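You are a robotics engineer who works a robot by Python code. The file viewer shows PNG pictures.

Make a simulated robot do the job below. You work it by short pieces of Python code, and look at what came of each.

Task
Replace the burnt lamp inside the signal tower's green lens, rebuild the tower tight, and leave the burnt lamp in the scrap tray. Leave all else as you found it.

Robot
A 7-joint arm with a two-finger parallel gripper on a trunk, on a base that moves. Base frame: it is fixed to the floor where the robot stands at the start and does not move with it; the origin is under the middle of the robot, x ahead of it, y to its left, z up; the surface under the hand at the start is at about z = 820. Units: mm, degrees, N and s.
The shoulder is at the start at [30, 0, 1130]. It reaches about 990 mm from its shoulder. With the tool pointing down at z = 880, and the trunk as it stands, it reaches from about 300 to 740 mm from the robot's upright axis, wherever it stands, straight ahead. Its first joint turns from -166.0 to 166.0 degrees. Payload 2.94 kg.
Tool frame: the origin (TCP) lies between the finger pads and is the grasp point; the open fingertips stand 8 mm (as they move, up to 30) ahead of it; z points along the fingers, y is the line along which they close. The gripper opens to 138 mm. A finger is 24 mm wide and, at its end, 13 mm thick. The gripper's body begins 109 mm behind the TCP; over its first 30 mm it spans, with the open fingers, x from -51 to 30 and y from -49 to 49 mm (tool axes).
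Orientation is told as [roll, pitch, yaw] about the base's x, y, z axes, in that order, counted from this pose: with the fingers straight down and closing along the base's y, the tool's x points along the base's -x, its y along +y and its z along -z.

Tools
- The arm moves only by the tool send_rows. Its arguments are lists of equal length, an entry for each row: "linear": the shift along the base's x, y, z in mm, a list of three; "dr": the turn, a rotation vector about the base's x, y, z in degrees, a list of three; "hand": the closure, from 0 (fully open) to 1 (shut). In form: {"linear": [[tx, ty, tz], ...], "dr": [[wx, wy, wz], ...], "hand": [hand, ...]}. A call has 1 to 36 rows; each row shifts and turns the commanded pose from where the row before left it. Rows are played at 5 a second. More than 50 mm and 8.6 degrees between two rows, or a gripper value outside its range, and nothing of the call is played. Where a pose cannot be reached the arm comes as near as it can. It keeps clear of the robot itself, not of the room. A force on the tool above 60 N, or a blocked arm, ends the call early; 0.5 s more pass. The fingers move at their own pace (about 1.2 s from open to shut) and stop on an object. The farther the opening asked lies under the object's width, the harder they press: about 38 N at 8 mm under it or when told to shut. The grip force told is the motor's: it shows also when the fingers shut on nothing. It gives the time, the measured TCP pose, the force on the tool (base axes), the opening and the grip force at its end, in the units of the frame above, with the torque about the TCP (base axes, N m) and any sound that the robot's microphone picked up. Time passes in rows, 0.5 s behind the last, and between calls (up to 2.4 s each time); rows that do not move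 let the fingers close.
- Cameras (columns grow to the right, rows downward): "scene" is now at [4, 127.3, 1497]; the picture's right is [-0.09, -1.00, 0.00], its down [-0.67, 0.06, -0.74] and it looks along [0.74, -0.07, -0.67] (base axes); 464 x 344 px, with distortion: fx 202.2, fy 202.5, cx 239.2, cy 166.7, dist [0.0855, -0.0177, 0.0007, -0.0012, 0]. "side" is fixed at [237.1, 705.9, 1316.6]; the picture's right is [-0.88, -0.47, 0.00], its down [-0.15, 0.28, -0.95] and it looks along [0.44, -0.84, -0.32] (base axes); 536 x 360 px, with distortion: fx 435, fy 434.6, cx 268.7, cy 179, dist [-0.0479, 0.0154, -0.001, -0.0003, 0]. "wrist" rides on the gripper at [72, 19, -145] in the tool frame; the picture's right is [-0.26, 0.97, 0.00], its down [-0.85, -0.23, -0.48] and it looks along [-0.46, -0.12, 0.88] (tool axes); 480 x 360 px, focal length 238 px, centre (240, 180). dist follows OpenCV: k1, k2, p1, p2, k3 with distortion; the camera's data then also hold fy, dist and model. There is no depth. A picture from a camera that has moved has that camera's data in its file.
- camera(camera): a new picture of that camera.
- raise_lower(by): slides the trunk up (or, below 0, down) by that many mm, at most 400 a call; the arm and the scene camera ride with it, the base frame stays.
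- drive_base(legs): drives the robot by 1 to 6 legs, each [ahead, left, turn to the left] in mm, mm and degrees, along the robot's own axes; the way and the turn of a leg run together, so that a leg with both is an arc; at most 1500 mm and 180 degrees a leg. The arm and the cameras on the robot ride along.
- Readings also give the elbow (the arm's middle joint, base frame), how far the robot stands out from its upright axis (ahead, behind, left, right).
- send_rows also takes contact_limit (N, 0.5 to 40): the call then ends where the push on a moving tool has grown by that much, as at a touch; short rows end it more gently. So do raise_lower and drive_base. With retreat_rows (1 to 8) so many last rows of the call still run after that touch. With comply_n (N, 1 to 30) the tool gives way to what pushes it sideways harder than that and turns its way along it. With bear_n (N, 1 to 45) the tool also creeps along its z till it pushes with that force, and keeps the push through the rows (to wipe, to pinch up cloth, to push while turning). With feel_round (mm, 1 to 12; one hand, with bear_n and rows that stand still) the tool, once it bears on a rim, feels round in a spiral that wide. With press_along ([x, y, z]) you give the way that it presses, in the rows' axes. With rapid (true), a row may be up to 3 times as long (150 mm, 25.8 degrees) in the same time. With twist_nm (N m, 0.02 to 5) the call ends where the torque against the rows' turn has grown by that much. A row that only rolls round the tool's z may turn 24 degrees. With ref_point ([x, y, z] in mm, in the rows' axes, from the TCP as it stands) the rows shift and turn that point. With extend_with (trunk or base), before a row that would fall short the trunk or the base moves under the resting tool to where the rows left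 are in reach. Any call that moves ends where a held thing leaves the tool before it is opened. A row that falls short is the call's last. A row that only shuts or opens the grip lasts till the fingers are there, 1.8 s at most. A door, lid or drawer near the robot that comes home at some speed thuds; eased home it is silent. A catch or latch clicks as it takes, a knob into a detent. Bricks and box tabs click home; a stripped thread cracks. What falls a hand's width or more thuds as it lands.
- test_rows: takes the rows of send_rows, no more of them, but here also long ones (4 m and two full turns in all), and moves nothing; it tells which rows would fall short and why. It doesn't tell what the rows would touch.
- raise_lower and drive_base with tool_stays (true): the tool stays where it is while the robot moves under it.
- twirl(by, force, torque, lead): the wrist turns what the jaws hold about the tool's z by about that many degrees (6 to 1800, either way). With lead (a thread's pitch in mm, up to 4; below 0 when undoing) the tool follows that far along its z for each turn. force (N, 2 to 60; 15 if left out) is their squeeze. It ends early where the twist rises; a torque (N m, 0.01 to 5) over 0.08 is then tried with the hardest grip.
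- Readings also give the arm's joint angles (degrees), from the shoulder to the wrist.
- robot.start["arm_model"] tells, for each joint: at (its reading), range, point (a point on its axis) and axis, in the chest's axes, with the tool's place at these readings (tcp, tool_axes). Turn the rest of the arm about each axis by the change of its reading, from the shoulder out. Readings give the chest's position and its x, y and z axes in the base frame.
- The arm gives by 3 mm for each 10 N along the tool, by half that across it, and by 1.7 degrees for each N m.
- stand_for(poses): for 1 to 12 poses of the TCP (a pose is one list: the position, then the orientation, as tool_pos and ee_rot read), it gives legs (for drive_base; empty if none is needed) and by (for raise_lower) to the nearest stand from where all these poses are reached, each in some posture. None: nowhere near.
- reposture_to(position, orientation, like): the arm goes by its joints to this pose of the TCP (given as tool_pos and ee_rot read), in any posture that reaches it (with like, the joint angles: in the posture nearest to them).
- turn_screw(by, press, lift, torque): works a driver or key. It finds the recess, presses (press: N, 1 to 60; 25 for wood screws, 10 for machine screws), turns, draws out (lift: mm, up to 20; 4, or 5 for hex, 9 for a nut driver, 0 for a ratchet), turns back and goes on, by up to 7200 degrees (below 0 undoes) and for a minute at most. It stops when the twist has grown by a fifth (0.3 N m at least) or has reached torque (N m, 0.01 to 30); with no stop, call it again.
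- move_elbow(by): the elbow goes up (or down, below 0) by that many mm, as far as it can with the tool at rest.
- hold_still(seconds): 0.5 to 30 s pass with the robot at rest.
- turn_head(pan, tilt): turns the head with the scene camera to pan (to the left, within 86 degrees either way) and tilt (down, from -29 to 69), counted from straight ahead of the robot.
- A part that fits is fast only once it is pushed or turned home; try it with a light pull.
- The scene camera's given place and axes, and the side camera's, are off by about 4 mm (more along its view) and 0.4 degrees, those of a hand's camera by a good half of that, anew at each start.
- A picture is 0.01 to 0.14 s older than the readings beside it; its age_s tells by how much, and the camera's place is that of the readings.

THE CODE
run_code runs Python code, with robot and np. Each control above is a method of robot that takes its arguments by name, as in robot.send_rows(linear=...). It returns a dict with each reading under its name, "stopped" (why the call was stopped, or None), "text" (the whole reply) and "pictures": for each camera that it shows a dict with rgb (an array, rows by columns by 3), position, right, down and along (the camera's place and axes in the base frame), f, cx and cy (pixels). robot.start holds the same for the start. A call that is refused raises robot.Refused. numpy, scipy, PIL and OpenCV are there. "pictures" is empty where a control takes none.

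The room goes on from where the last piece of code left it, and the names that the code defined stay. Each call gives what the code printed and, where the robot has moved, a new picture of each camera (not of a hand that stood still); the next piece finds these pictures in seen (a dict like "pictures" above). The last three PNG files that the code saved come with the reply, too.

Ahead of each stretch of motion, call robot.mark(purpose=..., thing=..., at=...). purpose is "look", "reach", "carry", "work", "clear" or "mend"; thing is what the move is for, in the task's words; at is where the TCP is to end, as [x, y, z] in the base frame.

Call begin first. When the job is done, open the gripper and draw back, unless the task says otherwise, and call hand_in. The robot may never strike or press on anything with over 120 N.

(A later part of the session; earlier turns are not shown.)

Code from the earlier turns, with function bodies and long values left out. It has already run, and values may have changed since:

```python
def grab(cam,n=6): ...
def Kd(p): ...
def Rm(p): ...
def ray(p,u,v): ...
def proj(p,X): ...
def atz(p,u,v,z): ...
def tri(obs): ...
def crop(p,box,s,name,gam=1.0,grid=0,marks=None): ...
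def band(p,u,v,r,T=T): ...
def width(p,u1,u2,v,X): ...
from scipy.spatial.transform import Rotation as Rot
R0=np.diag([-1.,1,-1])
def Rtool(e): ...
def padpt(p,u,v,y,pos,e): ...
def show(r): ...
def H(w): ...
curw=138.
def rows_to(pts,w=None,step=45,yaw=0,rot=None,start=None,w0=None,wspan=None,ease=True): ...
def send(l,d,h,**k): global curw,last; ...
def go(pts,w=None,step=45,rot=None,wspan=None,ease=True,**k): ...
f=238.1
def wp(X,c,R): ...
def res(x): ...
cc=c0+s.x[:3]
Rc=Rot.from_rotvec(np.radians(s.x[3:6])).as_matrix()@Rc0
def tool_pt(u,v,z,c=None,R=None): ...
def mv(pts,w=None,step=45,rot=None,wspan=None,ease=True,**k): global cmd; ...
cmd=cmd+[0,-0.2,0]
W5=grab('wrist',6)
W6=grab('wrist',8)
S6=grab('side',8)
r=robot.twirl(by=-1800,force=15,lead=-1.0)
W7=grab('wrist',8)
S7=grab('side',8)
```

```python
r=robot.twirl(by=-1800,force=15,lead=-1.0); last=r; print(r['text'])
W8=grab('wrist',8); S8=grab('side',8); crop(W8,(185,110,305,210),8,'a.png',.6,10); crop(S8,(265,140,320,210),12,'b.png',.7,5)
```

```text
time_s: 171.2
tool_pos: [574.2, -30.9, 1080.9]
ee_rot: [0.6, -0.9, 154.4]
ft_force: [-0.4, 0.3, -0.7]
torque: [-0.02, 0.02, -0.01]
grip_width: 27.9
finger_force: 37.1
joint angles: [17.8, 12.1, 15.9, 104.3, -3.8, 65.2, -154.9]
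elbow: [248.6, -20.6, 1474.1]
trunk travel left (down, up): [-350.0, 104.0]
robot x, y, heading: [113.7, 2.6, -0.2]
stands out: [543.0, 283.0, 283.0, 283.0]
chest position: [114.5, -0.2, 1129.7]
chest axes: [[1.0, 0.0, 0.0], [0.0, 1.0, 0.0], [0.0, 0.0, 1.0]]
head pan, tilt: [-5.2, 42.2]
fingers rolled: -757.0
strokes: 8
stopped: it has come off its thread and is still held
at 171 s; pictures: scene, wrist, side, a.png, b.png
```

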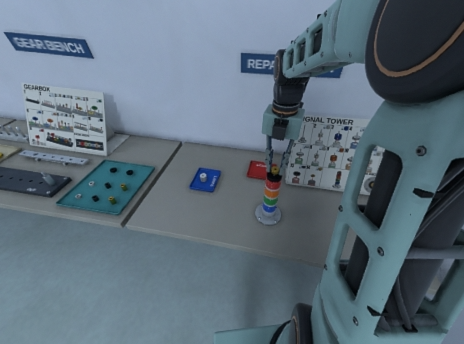

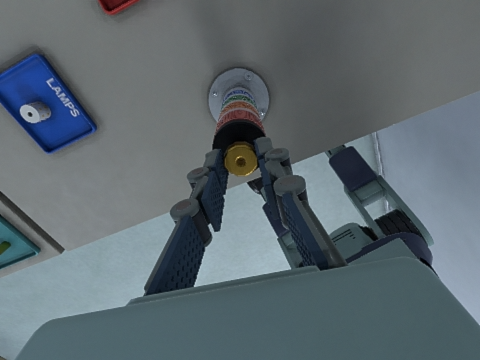

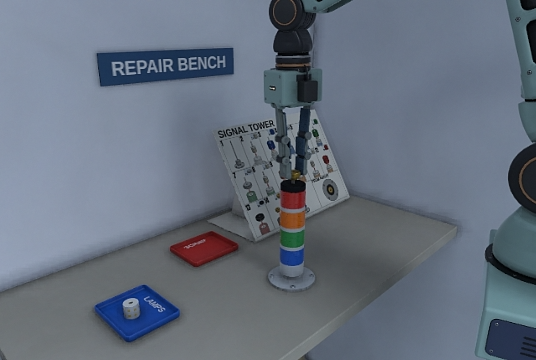

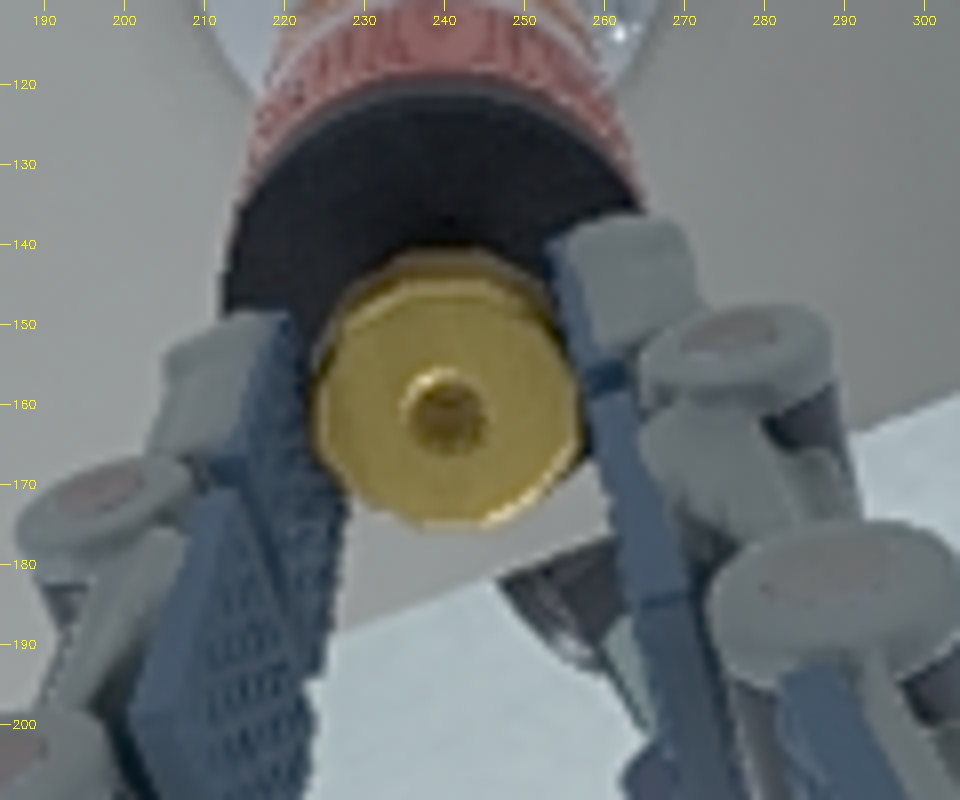

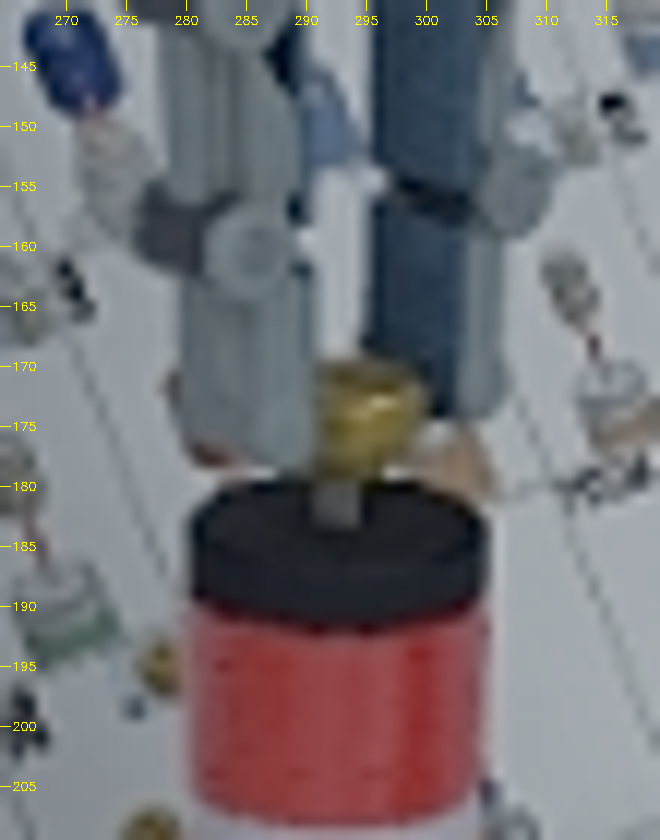

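```python
def curve(P,rad):
    P=[np.array(p,float) for p in P]; out=[P[0]]
    if np.isscalar(rad): rad=[rad]*(len(P)-2)
    for i in range(1,len(P)-1):
        a,b,c=P[i-1],P[i],P[i+1]; la,lc=np.linalg.norm(a-b),np.linalg.norm(c-b)
        ra=min(rad[i-1],la*(1 if i==1 else .5)); rc=min(rad[i-1],lc*(1 if i==len(P)-2 else .5))
        A=b+(a-b)/la*ra; C=b+(c-b)/lc*rc
        for t in np.linspace(0,1,15): out.append((1-t)**2*A+2*t*(1-t)*b+t*t*C)
    out.append(P[-1]); out=np.array(out); s=np.r_[0,np.cumsum(np.linalg.norm(np.diff(out,axis=0),axis=1))]
    ss=np.linspace(0,s[-1],600); return np.array([np.interp(ss,s,out[:,i]) for i in range(3)]).T,ss
def plan(pts,rad=30,vmax=42,acc=9,cap=None,nmin=1):
    Q,s=curve([cmd]+list(pts),rad); v=np.full(len(s),float(vmax))
    if cap is not None: v=np.minimum(v,[cap(q) for q in Q])
    v[0]=v[-1]=2.5; ds=s[1]
    for i in range(1,len(s)): v[i]=min(v[i],np.sqrt(v[i-1]**2+2*acc*ds))
    for i in range(len(s)-2,-1,-1): v[i]=min(v[i],np.sqrt(v[i+1]**2+2*acc*ds))
    t=np.r_[0,np.cumsum(ds/((v[1:]+v[:-1])/2))]; n=max(nmin,int(np.ceil(t[-1])))
    tt=np.linspace(0,t[-1],n+1); return np.array([np.interp(tt,t,Q[:,i]) for i in range(3)]).T
def fly(pts,w=None,wspan=(0,1),rot=None,rspan=(0,1),rad=30,vmax=42,cap=None,nmin=1,dry=False,**k):
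    global cmd
    Q=plan(pts,rad,vmax,cap=cap,nmin=nmin); n=len(Q)-1; t=np.linspace(0,1,n+1)
    b=curw if w is None else w
    h=[H(curw+(b-curw)*x) for x in np.clip((t[1:]-wspan[0])/(wspan[1]-wspan[0]),0,1)]
    fr=np.clip((t-rspan[0])/(rspan[1]-rspan[0]),0,1); d=np.diff(fr)[:,None]*(np.zeros(3) if rot is None else np.array(rot,float))
    l=np.diff(Q,axis=0)
    if dry: print(np.c_[Q[1:],d,138*(1-np.array(h))].round(1)); print(robot.test_rows(linear=l.tolist(),dr=d.tolist(),hand=h)['text']); return
    r=send(l.tolist(),d.tolist(),h,**k)
    if r['stopped']: print('STOPPED',r['text']); cmd=np.array(r['tool_pos'],float)
    else: cmd=np.array(pts[-1],float)
    return r
def upright(): return Rot.from_euler('xyz',last['ee_rot'],degrees=True).inv().as_rotvec(degrees=True)
nut_off=dict(pos=np.array(last['tool_pos']),rot=last['ee_rot'])
cmd=np.array(last['tool_pos'],float); curw=0.
SP=dict(nut=(540,205),red=(605,205),lampR=(665,205),orange=(525,110),lampO=(590,110),green=(655,110))
robot.mark(purpose='carry',thing='brass nut to a free spot on the bench',at=[540,205,855])
fly([cmd+[0,0,35],[545,170,1080],[540,205,960],[540,205,866]],rot=upright(),rspan=(.13,.9),rad=[20,70,40],nmin=25,dry=True)
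```

```text
[[ 5.7420e+02 -3.0900e+01  1.0839e+03 -0.0000e+00 -0.0000e+00 -0.0000e+00
   0.0000e+00]
 [ 5.7420e+02 -3.0900e+01  1.0899e+03 -0.0000e+00 -0.0000e+00 -0.0000e+00
   0.0000e+00]
 [ 5.7420e+02 -3.0800e+01  1.0990e+03 -0.0000e+00 -0.0000e+00 -0.0000e+00
   0.0000e+00]
 [ 5.7350e+02 -2.6200e+01  1.1098e+03 -1.0000e-01 -0.0000e+00 -6.0000e+00
   0.0000e+00]
 [ 5.7140e+02 -1.1900e+01  1.1125e+03 -1.0000e-01 -0.0000e+00 -8.0000e+00
   0.0000e+00]
 [ 5.6890e+02  5.8000e+00  1.1093e+03 -1.0000e-01 -0.0000e+00 -8.0000e+00
   0.0000e+00]
 [ 5.6590e+02  2.6500e+01  1.1056e+03 -1.0000e-01 -0.0000e+00 -8.0000e+00
   0.0000e+00]
 [ 5.6250e+02  4.9900e+01  1.1015e+03 -1.0000e-01 -0.0000e+00 -8.0000e+00
   0.0000e+00]
 [ 5.5900e+02  7.3700e+01  1.0972e+03 -1.0000e-01 -0.0000e+00 -8.0000e+00
   0.0000e+00]
 [ 5.5550e+02  9.7500e+01  1.0929e+03 -1.0000e-01 -0.0000e+00 -8.0000e+00
   0.0000e+00]
 [ 5.5210e+02  1.2110e+02  1.0874e+03 -1.0000e-01 -0.0000e+00 -8.0000e+00
   0.0000e+00]
 [ 5.4890e+02  1.4330e+02  1.0778e+03 -1.0000e-01 -0.0000e+00 -8.0000e+00
   0.0000e+00]
 [ 5.4610e+02  1.6260e+02  1.0632e+03 -1.0000e-01 -0.0000e+00 -8.0000e+00
   0.0000e+00]
 [ 5.4400e+02  1.7740e+02  1.0440e+03 -1.0000e-01 -0.0000e+00 -8.0000e+00
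   0.0000e+00]
 [ 5.4260e+02  1.8700e+02  1.0216e+03 -1.0000e-01 -0.0000e+00 -8.0000e+00
   0.0000e+00]
 [ 5.4160e+02  1.9390e+02  9.9820e+02 -1.0000e-01 -0.0000e+00 -8.0000e+00
   0.0000e+00]
 [ 5.4080e+02  1.9970e+02  9.7450e+02 -1.0000e-01 -0.0000e+00 -8.0000e+00
   0.0000e+00]
 [ 5.4020e+02  2.0330e+02  9.5080e+02 -1.0000e-01 -0.0000e+00 -8.0000e+00
   0.0000e+00]
 [ 5.4000e+02  2.0480e+02  9.2960e+02 -1.0000e-01 -0.0000e+00 -8.0000e+00
   0.0000e+00]
 [ 5.4000e+02  2.0500e+02  9.1140e+02 -1.0000e-01 -0.0000e+00 -8.0000e+00
   0.0000e+00]
 [ 5.4000e+02  2.0500e+02  8.9620e+02 -1.0000e-01 -0.0000e+00 -8.0000e+00
   0.0000e+00]
 [ 5.4000e+02  2.0500e+02  8.8410e+02 -1.0000e-01 -0.0000e+00 -8.0000e+00
   0.0000e+00]
 [ 5.4000e+02  2.0500e+02  8.7500e+02 -0.0000e+00 -0.0000e+00 -4.0000e+00
   0.0000e+00]
 [ 5.4000e+02  2.0500e+02  8.6900e+02 -0.0000e+00 -0.0000e+00 -0.0000e+00
   0.0000e+00]
 [ 5.4000e+02  2.0500e+02  8.6600e+02 -0.0000e+00 -0.0000e+00 -0.0000e+00
   0.0000e+00]]
every row is in reach
at 171 s; pictures: scene, wrist, side
```

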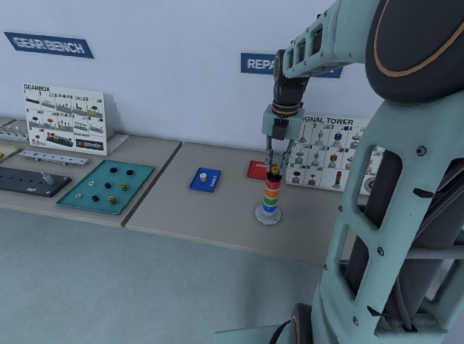

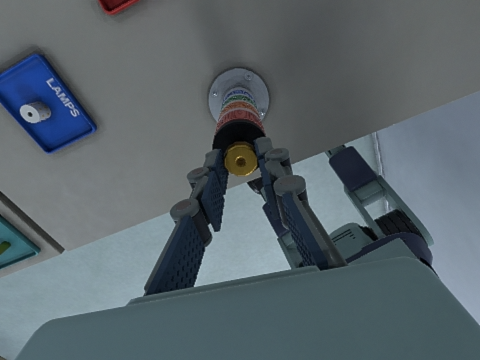

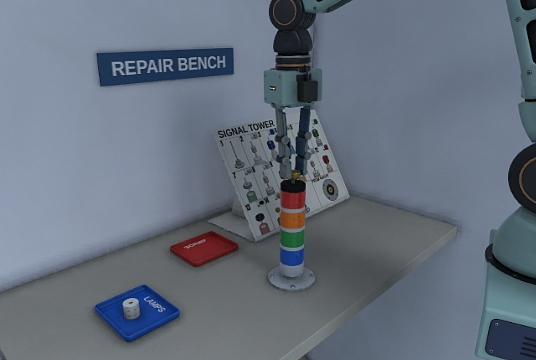

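```python
np.set_printoptions(suppress=True)
r=fly([cmd+[0,0,35],[545,170,1080],[540,205,960],[540,205,866]],rot=upright(),rspan=(.13,.9),rad=[20,70,40],nmin=25)
def touch(dist,lim=3,step=2.0):
    global cmd
    n=int(np.ceil(dist/step)); r=send([[0,0,-dist/n]]*n,[[0,0,0]]*n,[H(curw)]*n,contact_limit=lim)
    if r['stopped']: cmd=np.array([cmd[0],cmd[1],r['tool_pos'][2]])
    else: cmd=cmd-[0,0,dist]
    return r
r=touch(18)
print(r['text'])
W9=grab('wrist',6); S9=grab('side',6); crop(W9,(185,110,305,210),8,'a.png',.6,10)
u,v=proj(S9,[540,205,830])[0].astype(int); crop(S9,(u-35,v-45,u+35,min(360,v+20)),12,'b.png',.7,5)
```

```text
[545.4, 175.7, 1045.8] [0.8, 0.0, 70.0] F [0.8, -0.2, 0.1] T [-0.03, 0.04, 0.02] w 0.0 21.6 t 174.7 stopped in row 16: the held thing left the tool; the commanded pose is now the measured one
    joints allow a turn about the tool's z of [220.0, -180.0]
    heard thud
    stopped in row 16 the held thing left the tool; the commanded pose is now the measured one
STOPPED time_s: 174.7
tool_pos: [545.4, 175.7, 1045.8]
ee_rot: [0.8, 0.0, 70.0]
ft_force: [0.8, -0.2, 0.1]
torque: [-0.03, 0.04, 0.02]
grip_width: 0.0
finger_force: 21.6
joint angles: [-8.2, 14.9, 17.7, 106.6, -4.6, 59.6, -42.4]
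elbow: [266.1, 28.0, 1468.0]
joints allow a turn about the tool's z of: [220.0, -180.0]
trunk travel left (down, up): [-350.0, 104.0]
robot x, y, heading: [113.6, 2.6, -0.2]
stands out: [488.0, 283.0, 283.0, 283.0]
chest position: [114.8, 0.2, 1129.7]
chest axes: [[1.0, 0.0, -0.0005], [0.0, 1.0, -0.0005], [0.0005, 0.0005, 1.0]]
head pan, tilt: [-5.2, 42.2]
heard: thud
stopped in row 16: the held thing left the tool; the commanded pose is now the measured one
[547.2, 175.0, 1030.0] [0.8, 0.0, 70.0] F [0.3, 0.8, -0.4] T [0.01, 0.0, -0.02] w 0.0 21.7 t 176.9 
    joints allow a turn about the tool's z of [230.0, -180.0]
time_s: 176.9
tool_pos: [547.2, 175.0, 1030.0]
ee_rot: [0.8, 0.0, 70.0]
ft_force: [0.3, 0.8, -0.4]
torque: [0.01, 0.0, -0.02]
grip_width: 0.0
finger_force: 21.7
joint angles: [-8.4, 16.3, 17.5, 107.9, -5.2, 57.0, -42.1]
elbow: [278.4, 29.2, 1466.7]
joints allow a turn about the tool's z of: [230.0, -180.0]
trunk travel left (down, up): [-350.0, 104.0]
robot x, y, heading: [113.7, 2.6, -0.2]
stands out: [489.0, 283.0, 283.0, 283.0]
chest position: [114.5, -0.2, 1129.7]
chest axes: [[1.0, 0.0, 0.0], [0.0, 1.0, 0.0], [0.0, 0.0, 1.0]]
head pan, tilt: [-5.2, 42.2]
at 177 s; pictures: scene, wrist, side, a.png, b.png
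```

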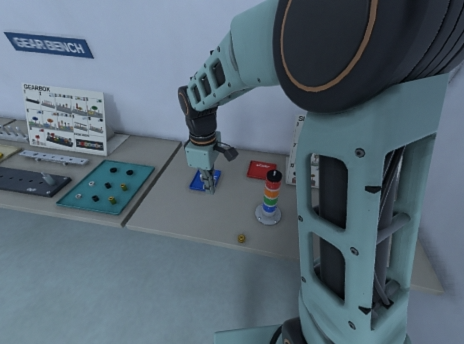

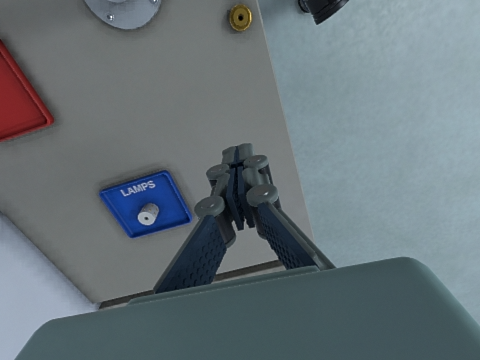

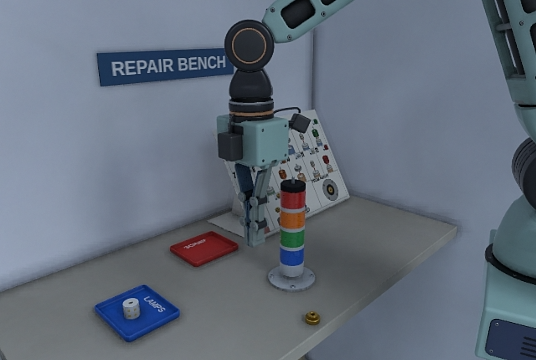

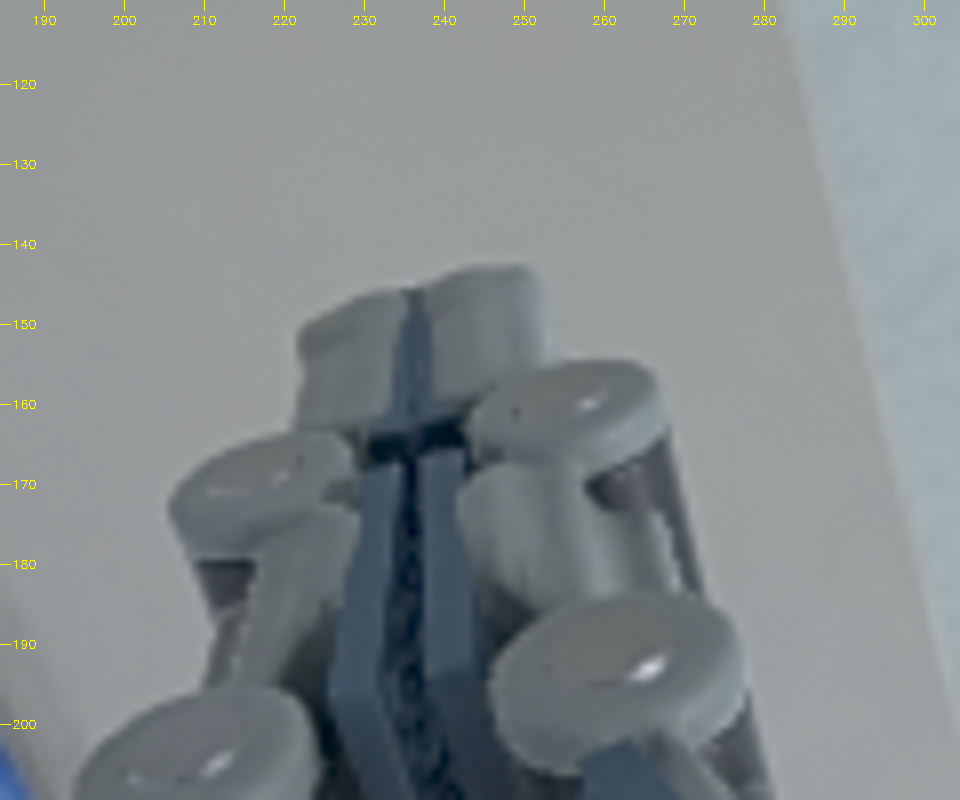

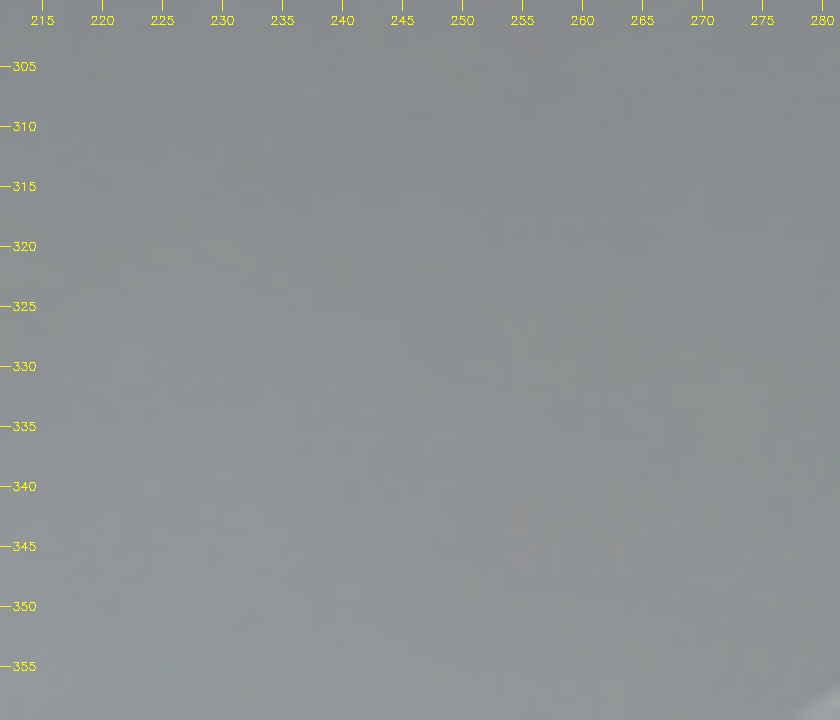

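```python
W9=grab('wrist',12); S9=grab('side',12); C9=grab('scene',10)
crop(W9,(215,0,270,45),18,'a.png',.6,5)
crop(S9,(292,300,334,335),22,'b.png',.6,5)
crop(S9,(270,165,315,205),18,'c.png',.6,5)
print(tri([(W9,240.5,17.5),(S9,312.5,316)]))
```

```text
(array([476.92570773,  87.47560818, 832.36613837]), [np.float64(2.6933297940795202), np.float64(2.693329794079619)])
at 177 s; pictures: a.png, b.png, c.png
```

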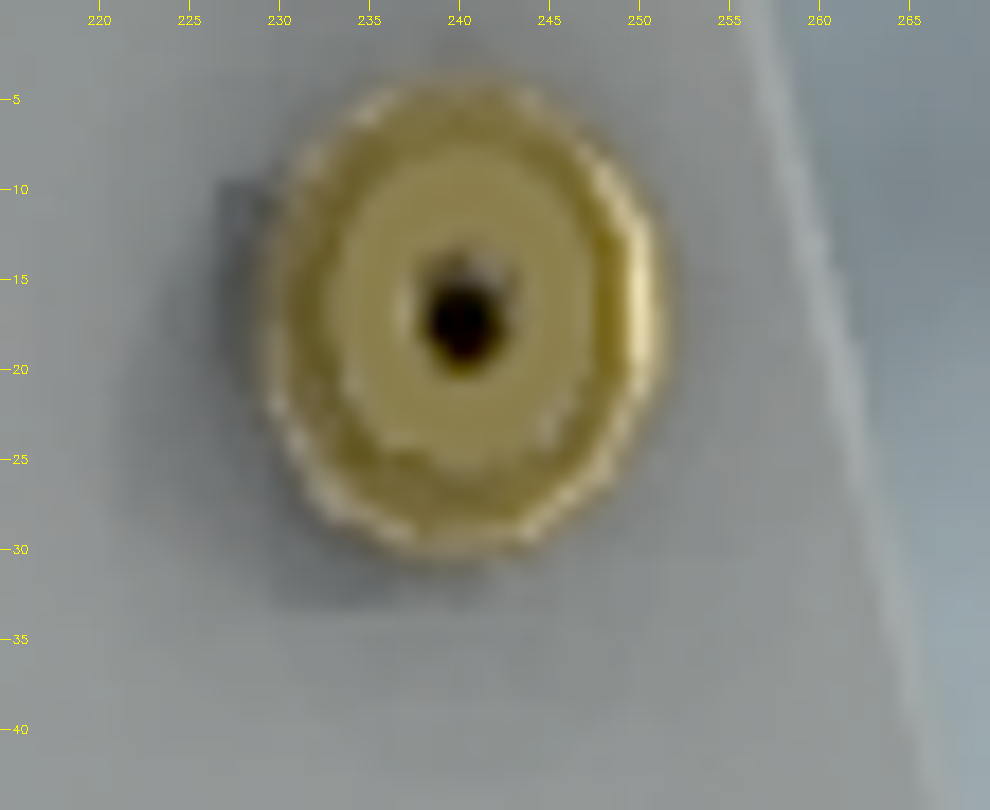

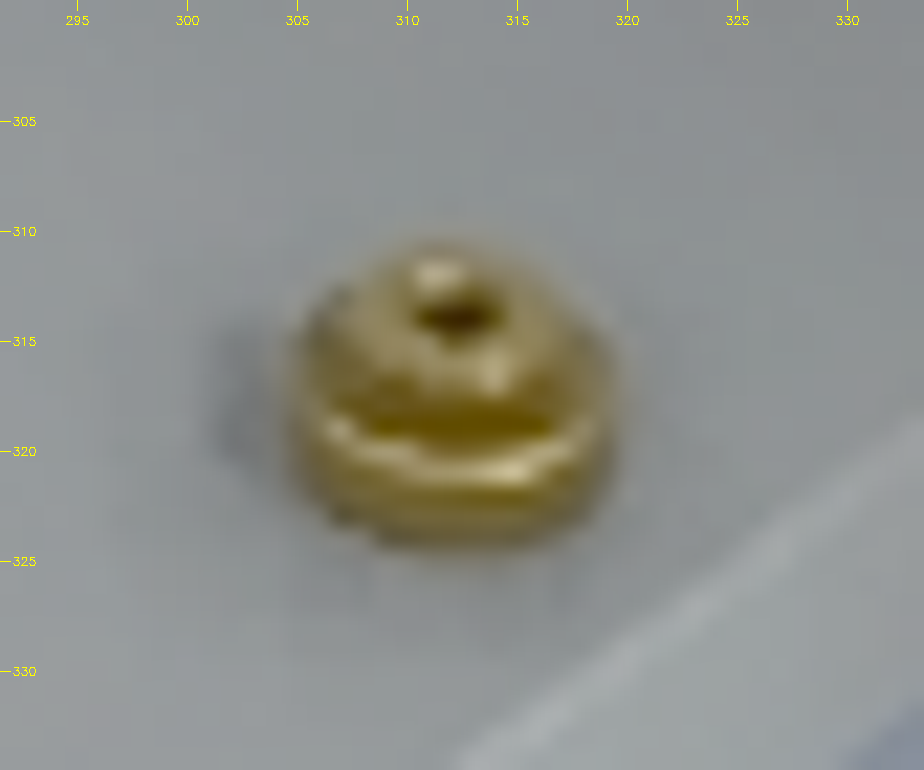

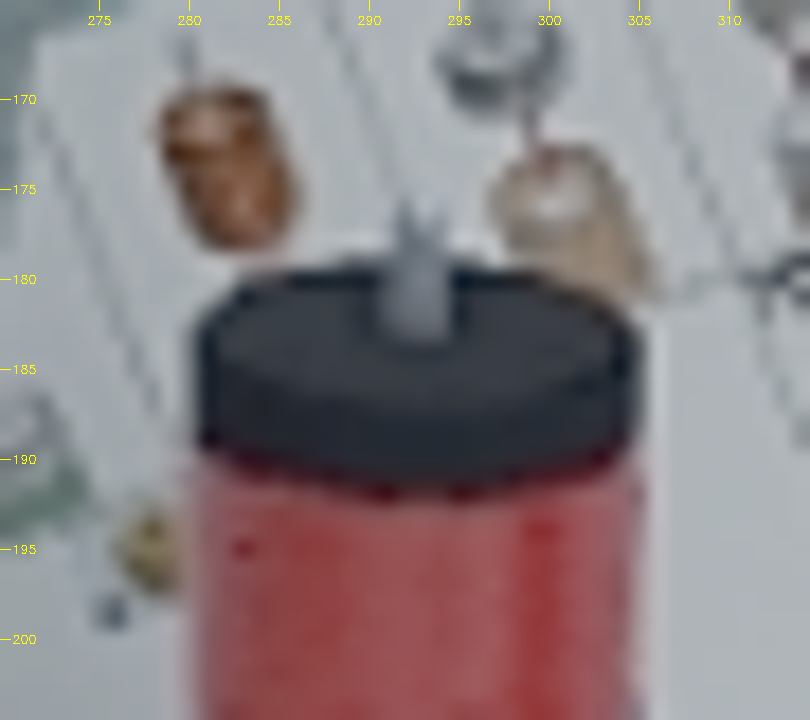

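```python
print(atz(W9,240.3,16.5,833),atz(S9,312,313.3,833),tri([(W9,240.3,16.5),(S9,312,313.3)]))
print('edge',atz(W9,257.5,1,820),atz(W9,266,44,820),atz(W9,284,115,820),atz(W9,304,200,820))
# tower base check in this view
print('flange in W9',proj(W9,[[573.5,-30,826]]))
def Rh(psi,tilt=0,up=True):
    z=np.array([np.cos(np.radians(psi))*np.cos(np.radians(tilt)),np.sin(np.radians(psi))*np.cos(np.radians(tilt)),-np.sin(np.radians(tilt))])
    x=np.array([0,0,1.]); x=x-z*(x@z); x/=np.linalg.norm(x)
    if not up: x=-x
    return np.c_[x,np.cross(z,x),z]
def eul(R): return Rot.from_matrix(R@R0.T).as_euler('xyz',degrees=True)
N=np.array([478,86,824.])
Rn=Rtool(last['ee_rot']); pn=np.array(last['tool_pos'])
for psi in (-20,-30,-40,-50,-60):
    R=Rh(psi); d=R[:,2]
    pre=N-d*55+[0,0,40]; g=N-d*20+[0,0,9]; up=g+[20,60,70]; pl=np.array([545,205,833.])-d*20
    rv=Rot.from_matrix(R@Rn.T).as_rotvec(degrees=True)
    for sg in (1,-1):
        L=[pre-pn,g-pre,up-g,[0,0,0],[0,0,0],pl-up]; D=[rv,[0,0,0],[0,0,0],d*90*sg,d*90*sg,[0,0,0]]
        r=robot.test_rows(linear=np.array(L,float).tolist(),dr=np.array(D,float).tolist(),hand=[.5]*6); print(psi,sg,r['text'][:420].replace('\n',' | '))
```

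```text
[479.04607683  87.7368548  833.        ] [478.18503535  79.81538569 833.        ] (array([477.52361067,  87.24070622, 837.85147251]), [np.float64(2.066847768398486), np.float64(2.0668477683984685)])
edge [452.22840295  85.86633694 820.        ] [467.76457282 129.94104213 820.        ] [494.41739429 222.54742622 820.        ] [540.46834749 373.12569769 820.        ]
flange in W9 [[111.49430615 -28.05454109]]
-20 1 would fall short: row 1, 2, 5, 6 (row 1: the arm would meet the robot's body; short by 13.0 mm and 7.0 degrees; another posture of the arm reaches the last pose; with extend_with the robot looks for a place from which the rows are in reach)
-20 -1 would fall short: row 1, 2 (row 1: the arm would meet the robot's body; short by 13.0 mm and 7.0 degrees; another posture of the arm reaches the last pose; with extend_with the robot looks for a place from which the rows are in reach)
-30 1 would fall short: row 5, 6 (row 5: the arm would meet the robot's body; short by 0.0 mm and 4.0 degrees; another posture of the arm reaches the last pose; with extend_with the robot looks for a place from which the rows are in reach)
-30 -1 would fall short: row 6 (row 6: joint 7 at its end (1 is at the shoulder); short by 49.0 mm and 0.0 degrees; another posture of the arm reaches the last pose; with extend_with the robot looks for a place from which the rows are in reach)
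-40 1 every row is in reach
-40 -1 would fall short: row 6 (row 6: joint 6, 7 at its end (1 is at the shoulder); short by 96.0 mm and 1.0 degrees; another posture of the arm reaches the last pose; with extend_with the robot looks for a place from which the rows are in reach)
-50 1 every row is in reach
-50 -1 would fall short: row 5, 6 (row 5: joint 6, 7 at its end (1 is at the shoulder); short by 1.0 mm and 4.0 degrees; another posture of the arm reaches the last pose; with extend_with the robot looks for a place from which the rows are in reach)
-60 1 every row is in reach
-60 -1 would fall short: row 5, 6 (row 5: joint 6, 7 at its end (1 is at the shoulder); short by 1.0 mm and 8.0 degrees; another posture of the arm reaches the last pose; with extend_with the robot looks for a place from which the rows are in reach)
at 177 s; pictures: scene, wrist, side
```

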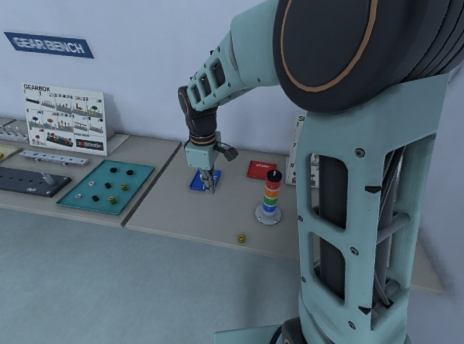

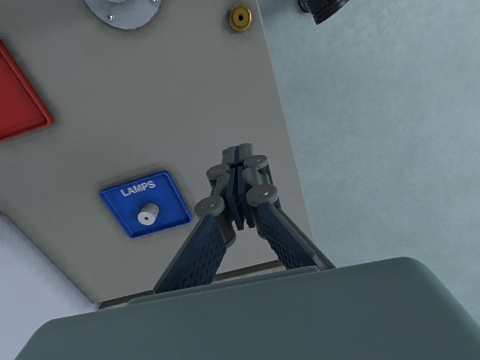

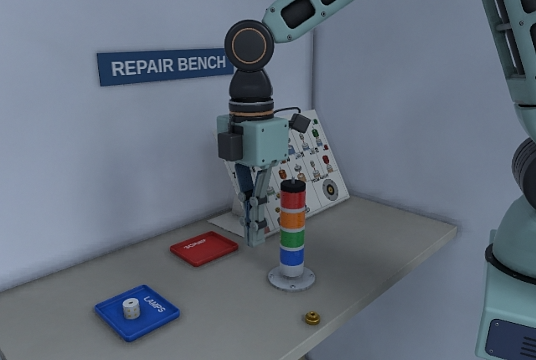

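```python
N=np.array([479,86,824.]); psi=-45; Rg=Rh(psi); dg=Rg[:,2]
cmd=np.array(last['tool_pos'],float)
pre=N-dg*50+[0,0,28]
rv=Rot.from_matrix(Rg@Rtool(last['ee_rot']).T).as_rotvec(degrees=True); print(rv,np.linalg.norm(rv),pre)
robot.mark(purpose='mend',thing='fallen brass nut: grip it level to turn it over',at=pre.tolist())
r=fly([pre+[0,0,45]-dg*5,pre],w=50,wspan=(0,.5),rot=rv,rspan=(0,.85),rad=40,nmin=20)
print(r['text']); print(Rtool(r['ee_rot']).round(3))
Wa=grab('wrist',8); Sa=grab('side',8); crop(Wa,(185,90,305,200),9,'a.png',.6,10); crop(Sa,(280,270,400,360),9,'b.png',.6,10)
```

```text
[-91.7886476  -21.02240667  51.14816682] 107.15984499919239 [443.64466094 121.35533906 852.        ]
[443.1, 123.5, 852.2] [177.9, 89.9, -47.1] F [-0.7, 0.4, 0.0] T [0.02, 0.0, 0.0] w 50.1 0.1 t 181.2 
    joints allow a turn about the tool's z of [180.0, -190.0]
time_s: 181.2
tool_pos: [443.1, 123.5, 852.2]
ee_rot: [177.9, 89.9, -47.1]
ft_force: [-0.7, 0.4, 0.0]
torque: [0.02, 0.0, 0.0]
grip_width: 50.1
finger_force: 0.1
joint angles: [-65.4, 73.3, 5.6, 116.4, -67.5, 91.5, 10.9]
elbow: [289.4, 322.8, 1200.6]
joints allow a turn about the tool's z of: [180.0, -190.0]
trunk travel left (down, up): [-350.0, 104.0]
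robot x, y, heading: [113.7, 2.6, -0.2]
stands out: [375.0, 283.0, 397.0, 283.0]
chest position: [114.5, -0.2, 1129.7]
chest axes: [[1.0, 0.0, 0.0], [0.0, 1.0, 0.0], [0.0, 0.0, 1.0]]
head pan, tilt: [-5.2, 42.2]
[[-0.001 -0.707  0.707]
 [ 0.001 -0.707 -0.707]
 [ 1.     0.     0.002]]
at 181 s; pictures: scene, wrist, side, a.png, b.png
```

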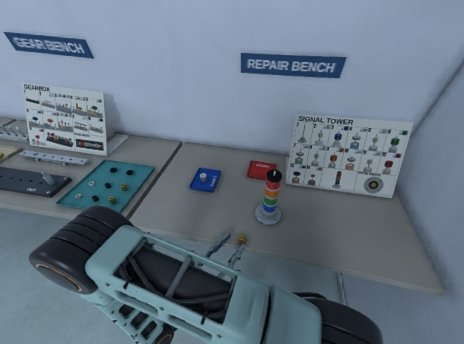

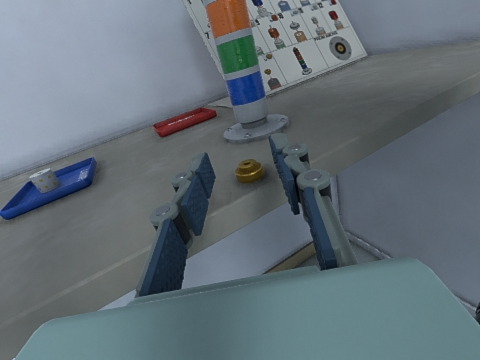

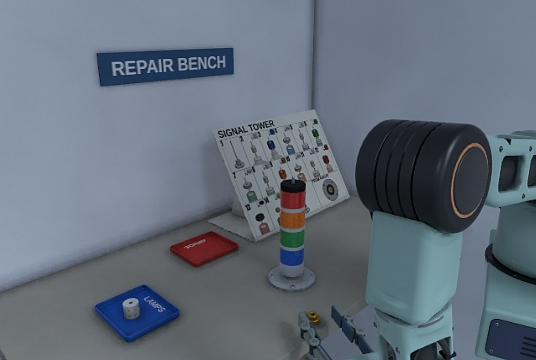

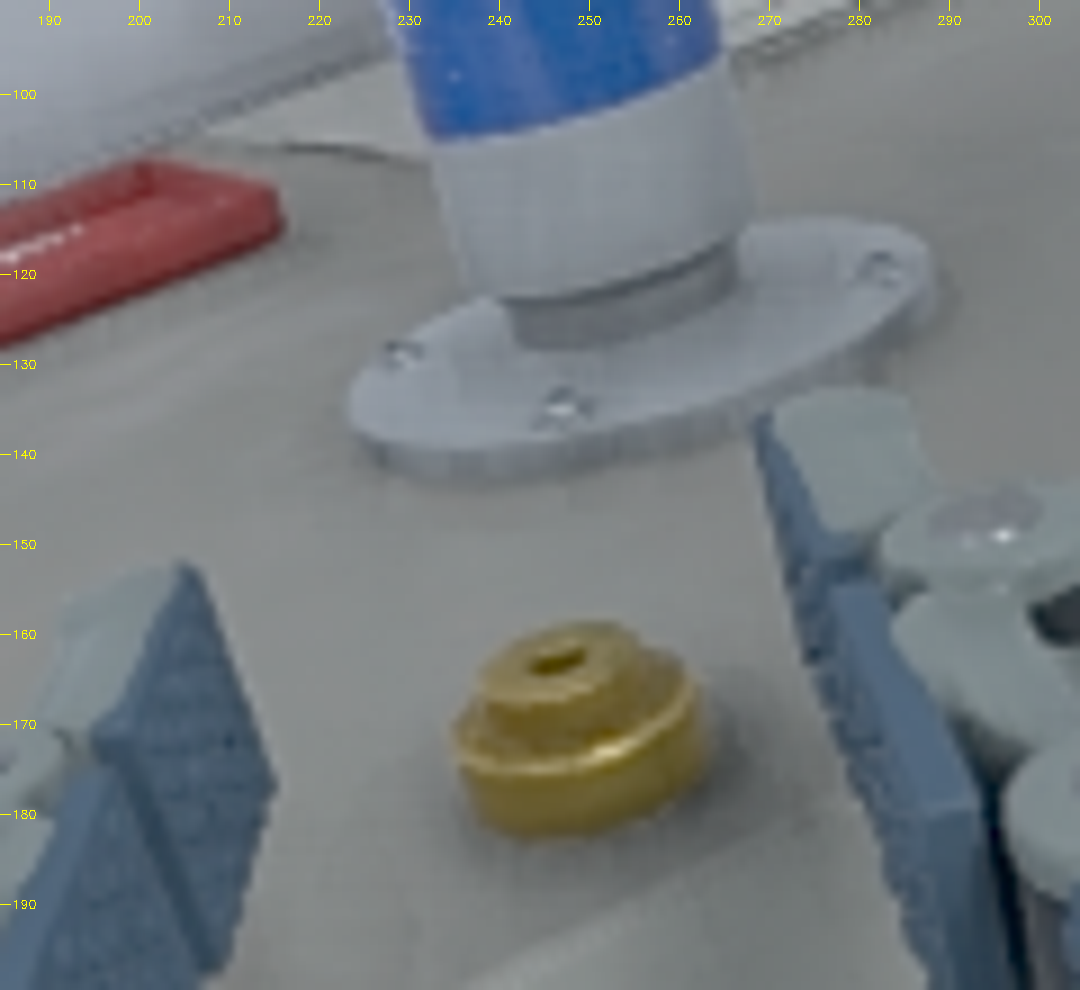

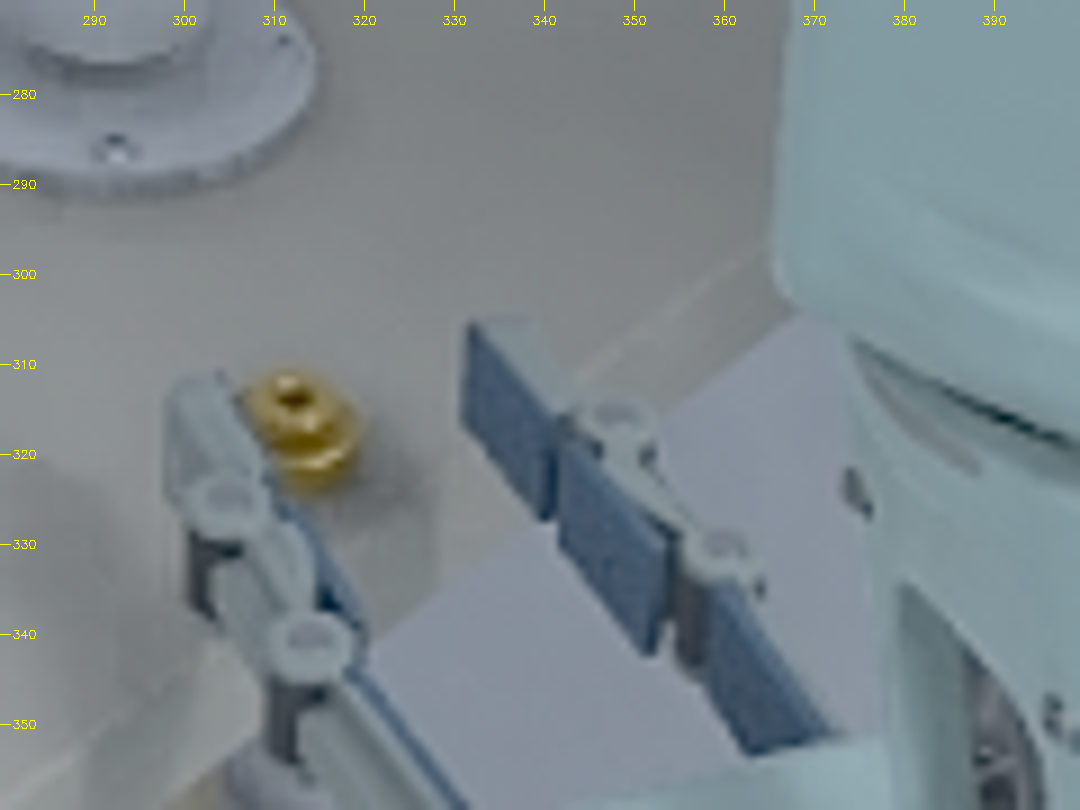

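```python
def wcal(W,pos,R):
    p=dict(W); M=Rc@R.T; p['position']=np.array(pos)+R@cc; p['right'],p['down'],p['along']=M; return p
Wac=wcal(Wa,(cmd+np.array(last['tool_pos']))/2,Rtool(last['ee_rot']))
W9c=wcal(W9,[546.3,175.3,1029],Rtool([.8,0,70]))
print(tri([(Wa,246.3,163),(W9,240.3,16.5)]),tri([(Wac,246.3,163),(W9c,240.3,16.5)]),tri([(Wac,246.3,163),(S9,312,313.3)]))
for z in (832,834,836): print(atz(Wac,246.3,163,z),atz(Wa,246.3,163,z))
print(width(Wac,235,263.6,171,np.array([479,86,826])))
```

```text
(array([478.07310085,  86.40446382, 835.72107806]), [np.float64(1.935190966097325), np.float64(1.9351909660974083)]) (array([479.16579563,  84.1561985 , 837.88015005]), [np.float64(0.09166960964368666), np.float64(0.09166960964371432)]) (array([474.78129214,  88.27669077, 840.06578068]), [np.float64(0.4219084389816534), np.float64(0.4219084389817918)])
[489.65798711  75.4241667  832.        ] [483.77295307  79.17827475 832.        ]
[486.10140491  78.42440942 834.        ] [480.28507266  82.07227531 834.        ]
[482.54482272  81.42465215 836.        ] [476.79719224  84.96627586 836.        ]
26.26104480510913
at 181 s; pictures: none, as the robot has not moved
```

```python
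N=np.array([479,84.5,0.]); g=N-dg*16+[0,0,841]
robot.mark(purpose='mend',thing='fallen brass nut: grip it level to turn it over',at=[g[0],g[1],835])
r=fly([g],vmax=14)
assert not r['stopped']
r=touch(12,lim=2.5,step=1.0); print(r['text'])
Wb=grab('wrist',8); Sb=grab('side',8); crop(Wb,(185,110,305,220),9,'a.png',.6,10); crop(Sb,(270,280,370,360),10,'b.png',.6,10)
```

```text
[466.5, 96.0, 838.8] [172.3, 89.9, -52.7] F [0.6, -0.5, 0.3] T [-0.03, -0.01, -0.02] w 50.1 0.1 t 182.4 
    joints allow a turn about the tool's z of [180.0, -190.0]
[467.5, 96.6, 831.9] [-163.4, 89.9, -28.0] F [0.0, 0.4, -0.1] T [0.03, 0.03, 0.01] w 50.1 0.2 t 185.1 stopped in row 11: the force on the tool changed by as much as was asked; the commanded pose now lies on the row's line, as far along as the tool got
    joints allow a turn about the tool's z of [180.0, -190.0]
    stopped in row 11 the force on the tool changed by as much as was asked; the commanded pose now lies on the row's line, as far along as the tool got
time_s: 185.1
tool_pos: [467.5, 96.6, 831.9]
ee_rot: [-163.4, 89.9, -28.0]
ft_force: [0.0, 0.4, -0.1]
torque: [0.03, 0.03, 0.01]
grip_width: 50.1
finger_force: 0.2
joint angles: [-63.1, 76.5, 2.4, 116.0, -71.4, 88.3, 12.6]
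elbow: [306.1, 320.4, 1178.5]
joints allow a turn about the tool's z of: [180.0, -190.0]
trunk travel left (down, up): [-350.0, 104.0]
robot x, y, heading: [113.7, 2.6, -0.2]
stands out: [400.0, 283.0, 387.0, 283.0]
chest position: [114.4, -0.7, 1129.2]
chest axes: [[1.0, 0.0, 0.0], [0.0, 1.0, 0.0], [0.0, 0.0, 1.0]]
head pan, tilt: [-5.2, 42.2]
stopped in row 11: the force on the tool changed by as much as was asked; the commanded pose now lies on the row's line, as far along as the tool got
at 185 s; pictures: scene, wrist, side, a.png, b.png
```

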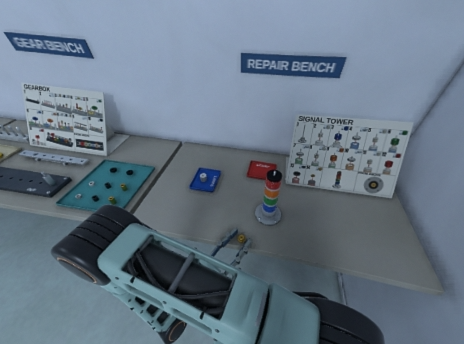

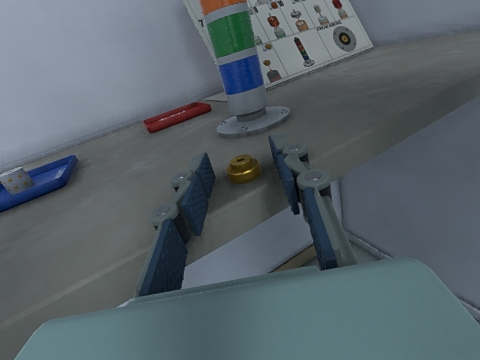

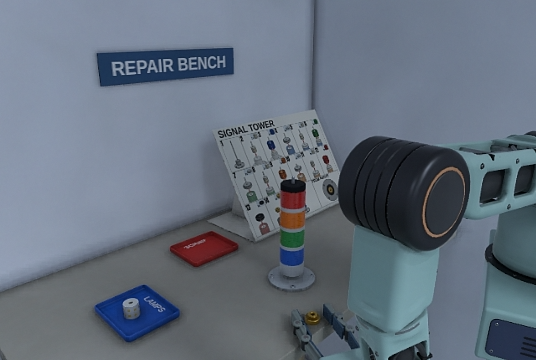

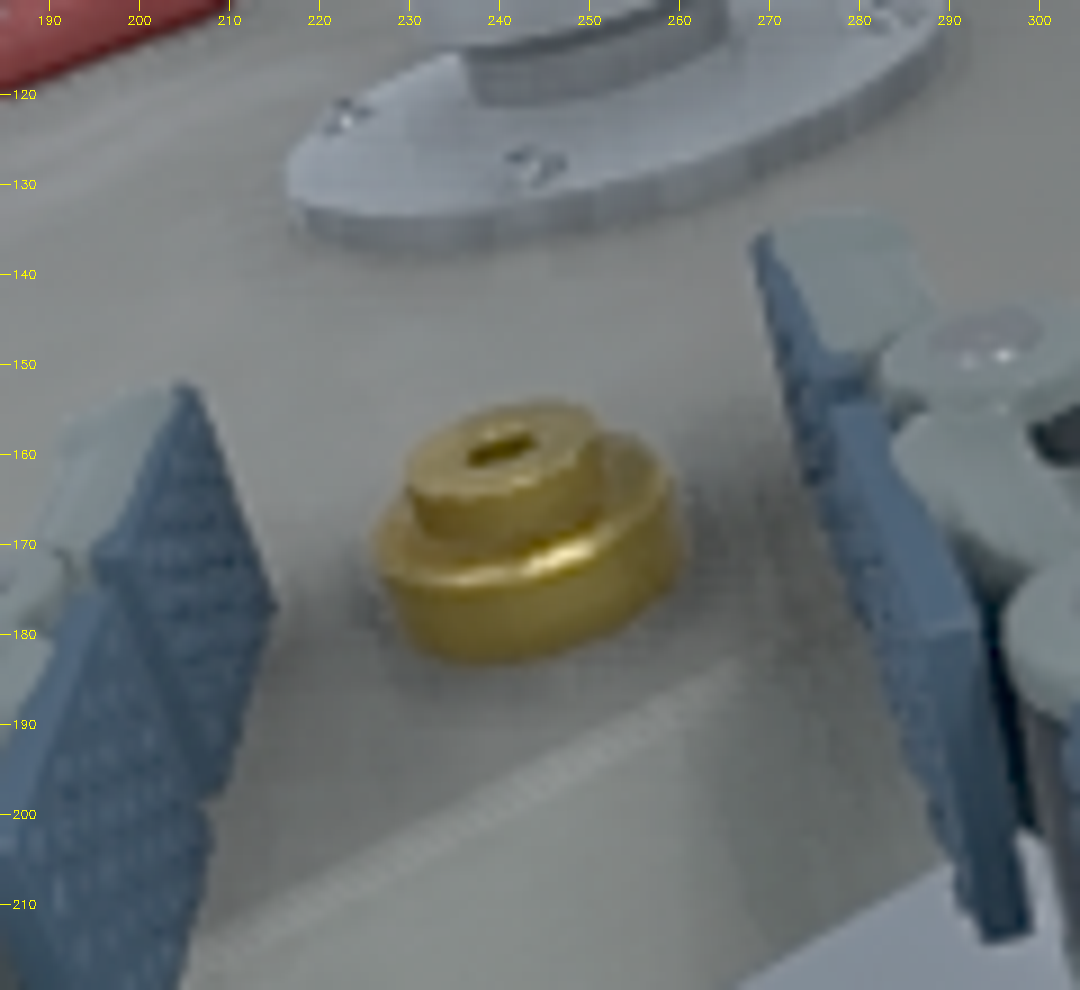

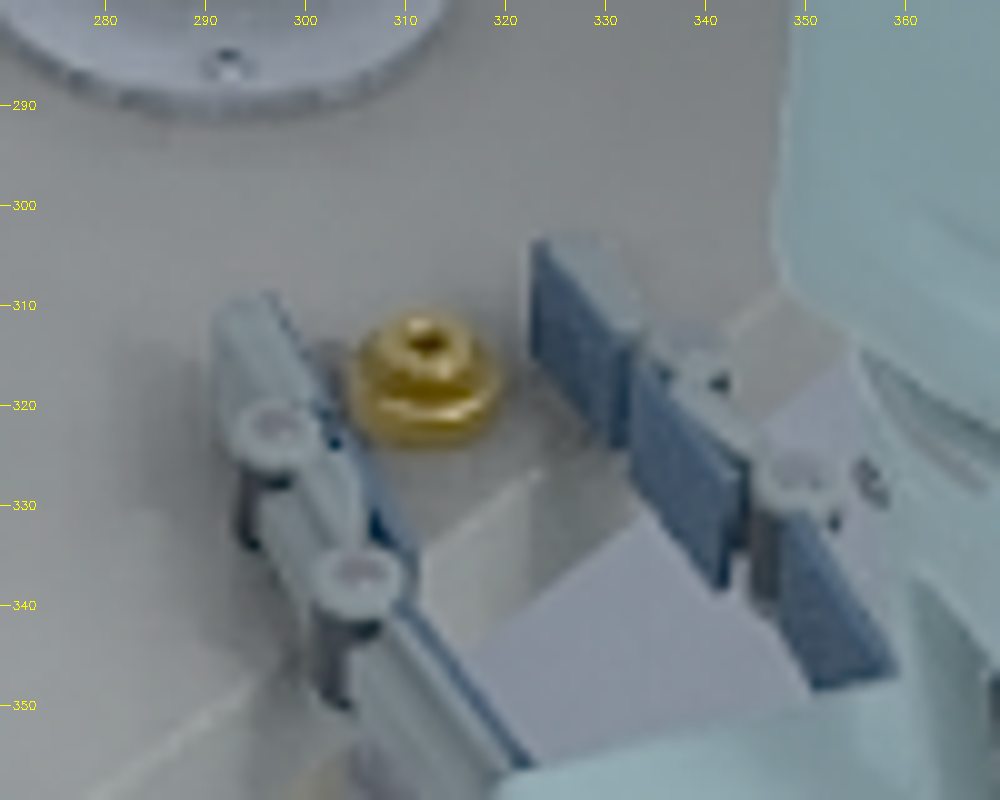

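```python
def tool_ptx(u,v,x):
    w=Rc.T@np.array([(u-240)/f,(v-180)/f,1]); return cc+w*(x-cc[0])/w[0]
for x in (0,1,2,3,4): print(x,tool_ptx(240.2,159.3,x).round(1))
print('near bottom edge',tool_ptx(243,182.6,-12.3).round(1))
Rb=Rtool(last['ee_rot'])
a=atz(Sb,322.8,303.4,843); b=atz(Sb,296.3,309,843); n=atz(Sb,312,313.3,834)
print(a,b,n,'depth',((a+b)/2-n)@dg,'lateral',(n-(a+b)/2)@Rg[:,1])
```

```text
0 [ 0.  -0.3 29.3]
1 [ 1.   0.  26.9]
2 [ 2.   0.3 24.4]
3 [ 3.   0.5 22. ]
4 [ 4.   0.8 19.5]
near bottom edge [-12.3  -1.4  13.1]
[467.03665139  55.72899058 843.        ] [503.27085354  94.03996026 843.        ] [477.68651377  81.11001888 834.        ] depth 9.682259113445658 lateral 0.8780111162936863
at 185 s; pictures: none, as the robot has not moved
```

```python
d=dg*5+[0,0,0.5]
r=send([(d*.6).tolist(),(d*.4).tolist(),[0,0,0],[0,0,0],[0,0,0]],[[0,0,0]]*5,[H(42),H(34),H(18),H(18),H(18)]); cmd=cmd+d
Wc=grab('wrist',8); crop(Wc,(185,110,305,220),9,'a.png',.6,10)
```

```text
[471.8, 92.3, 831.1] [-81.2, 90.0, 54.0] F [0.0, 0.8, 0.2] T [0.0, -0.01, 0.0] w 27.2 32.6 t 186.6 
    mean force [-0.09, 0.01, 0.1]
    joints allow a turn about the tool's z of [180.0, -190.0]
at 187 s; pictures: scene, wrist, side, a.png
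```

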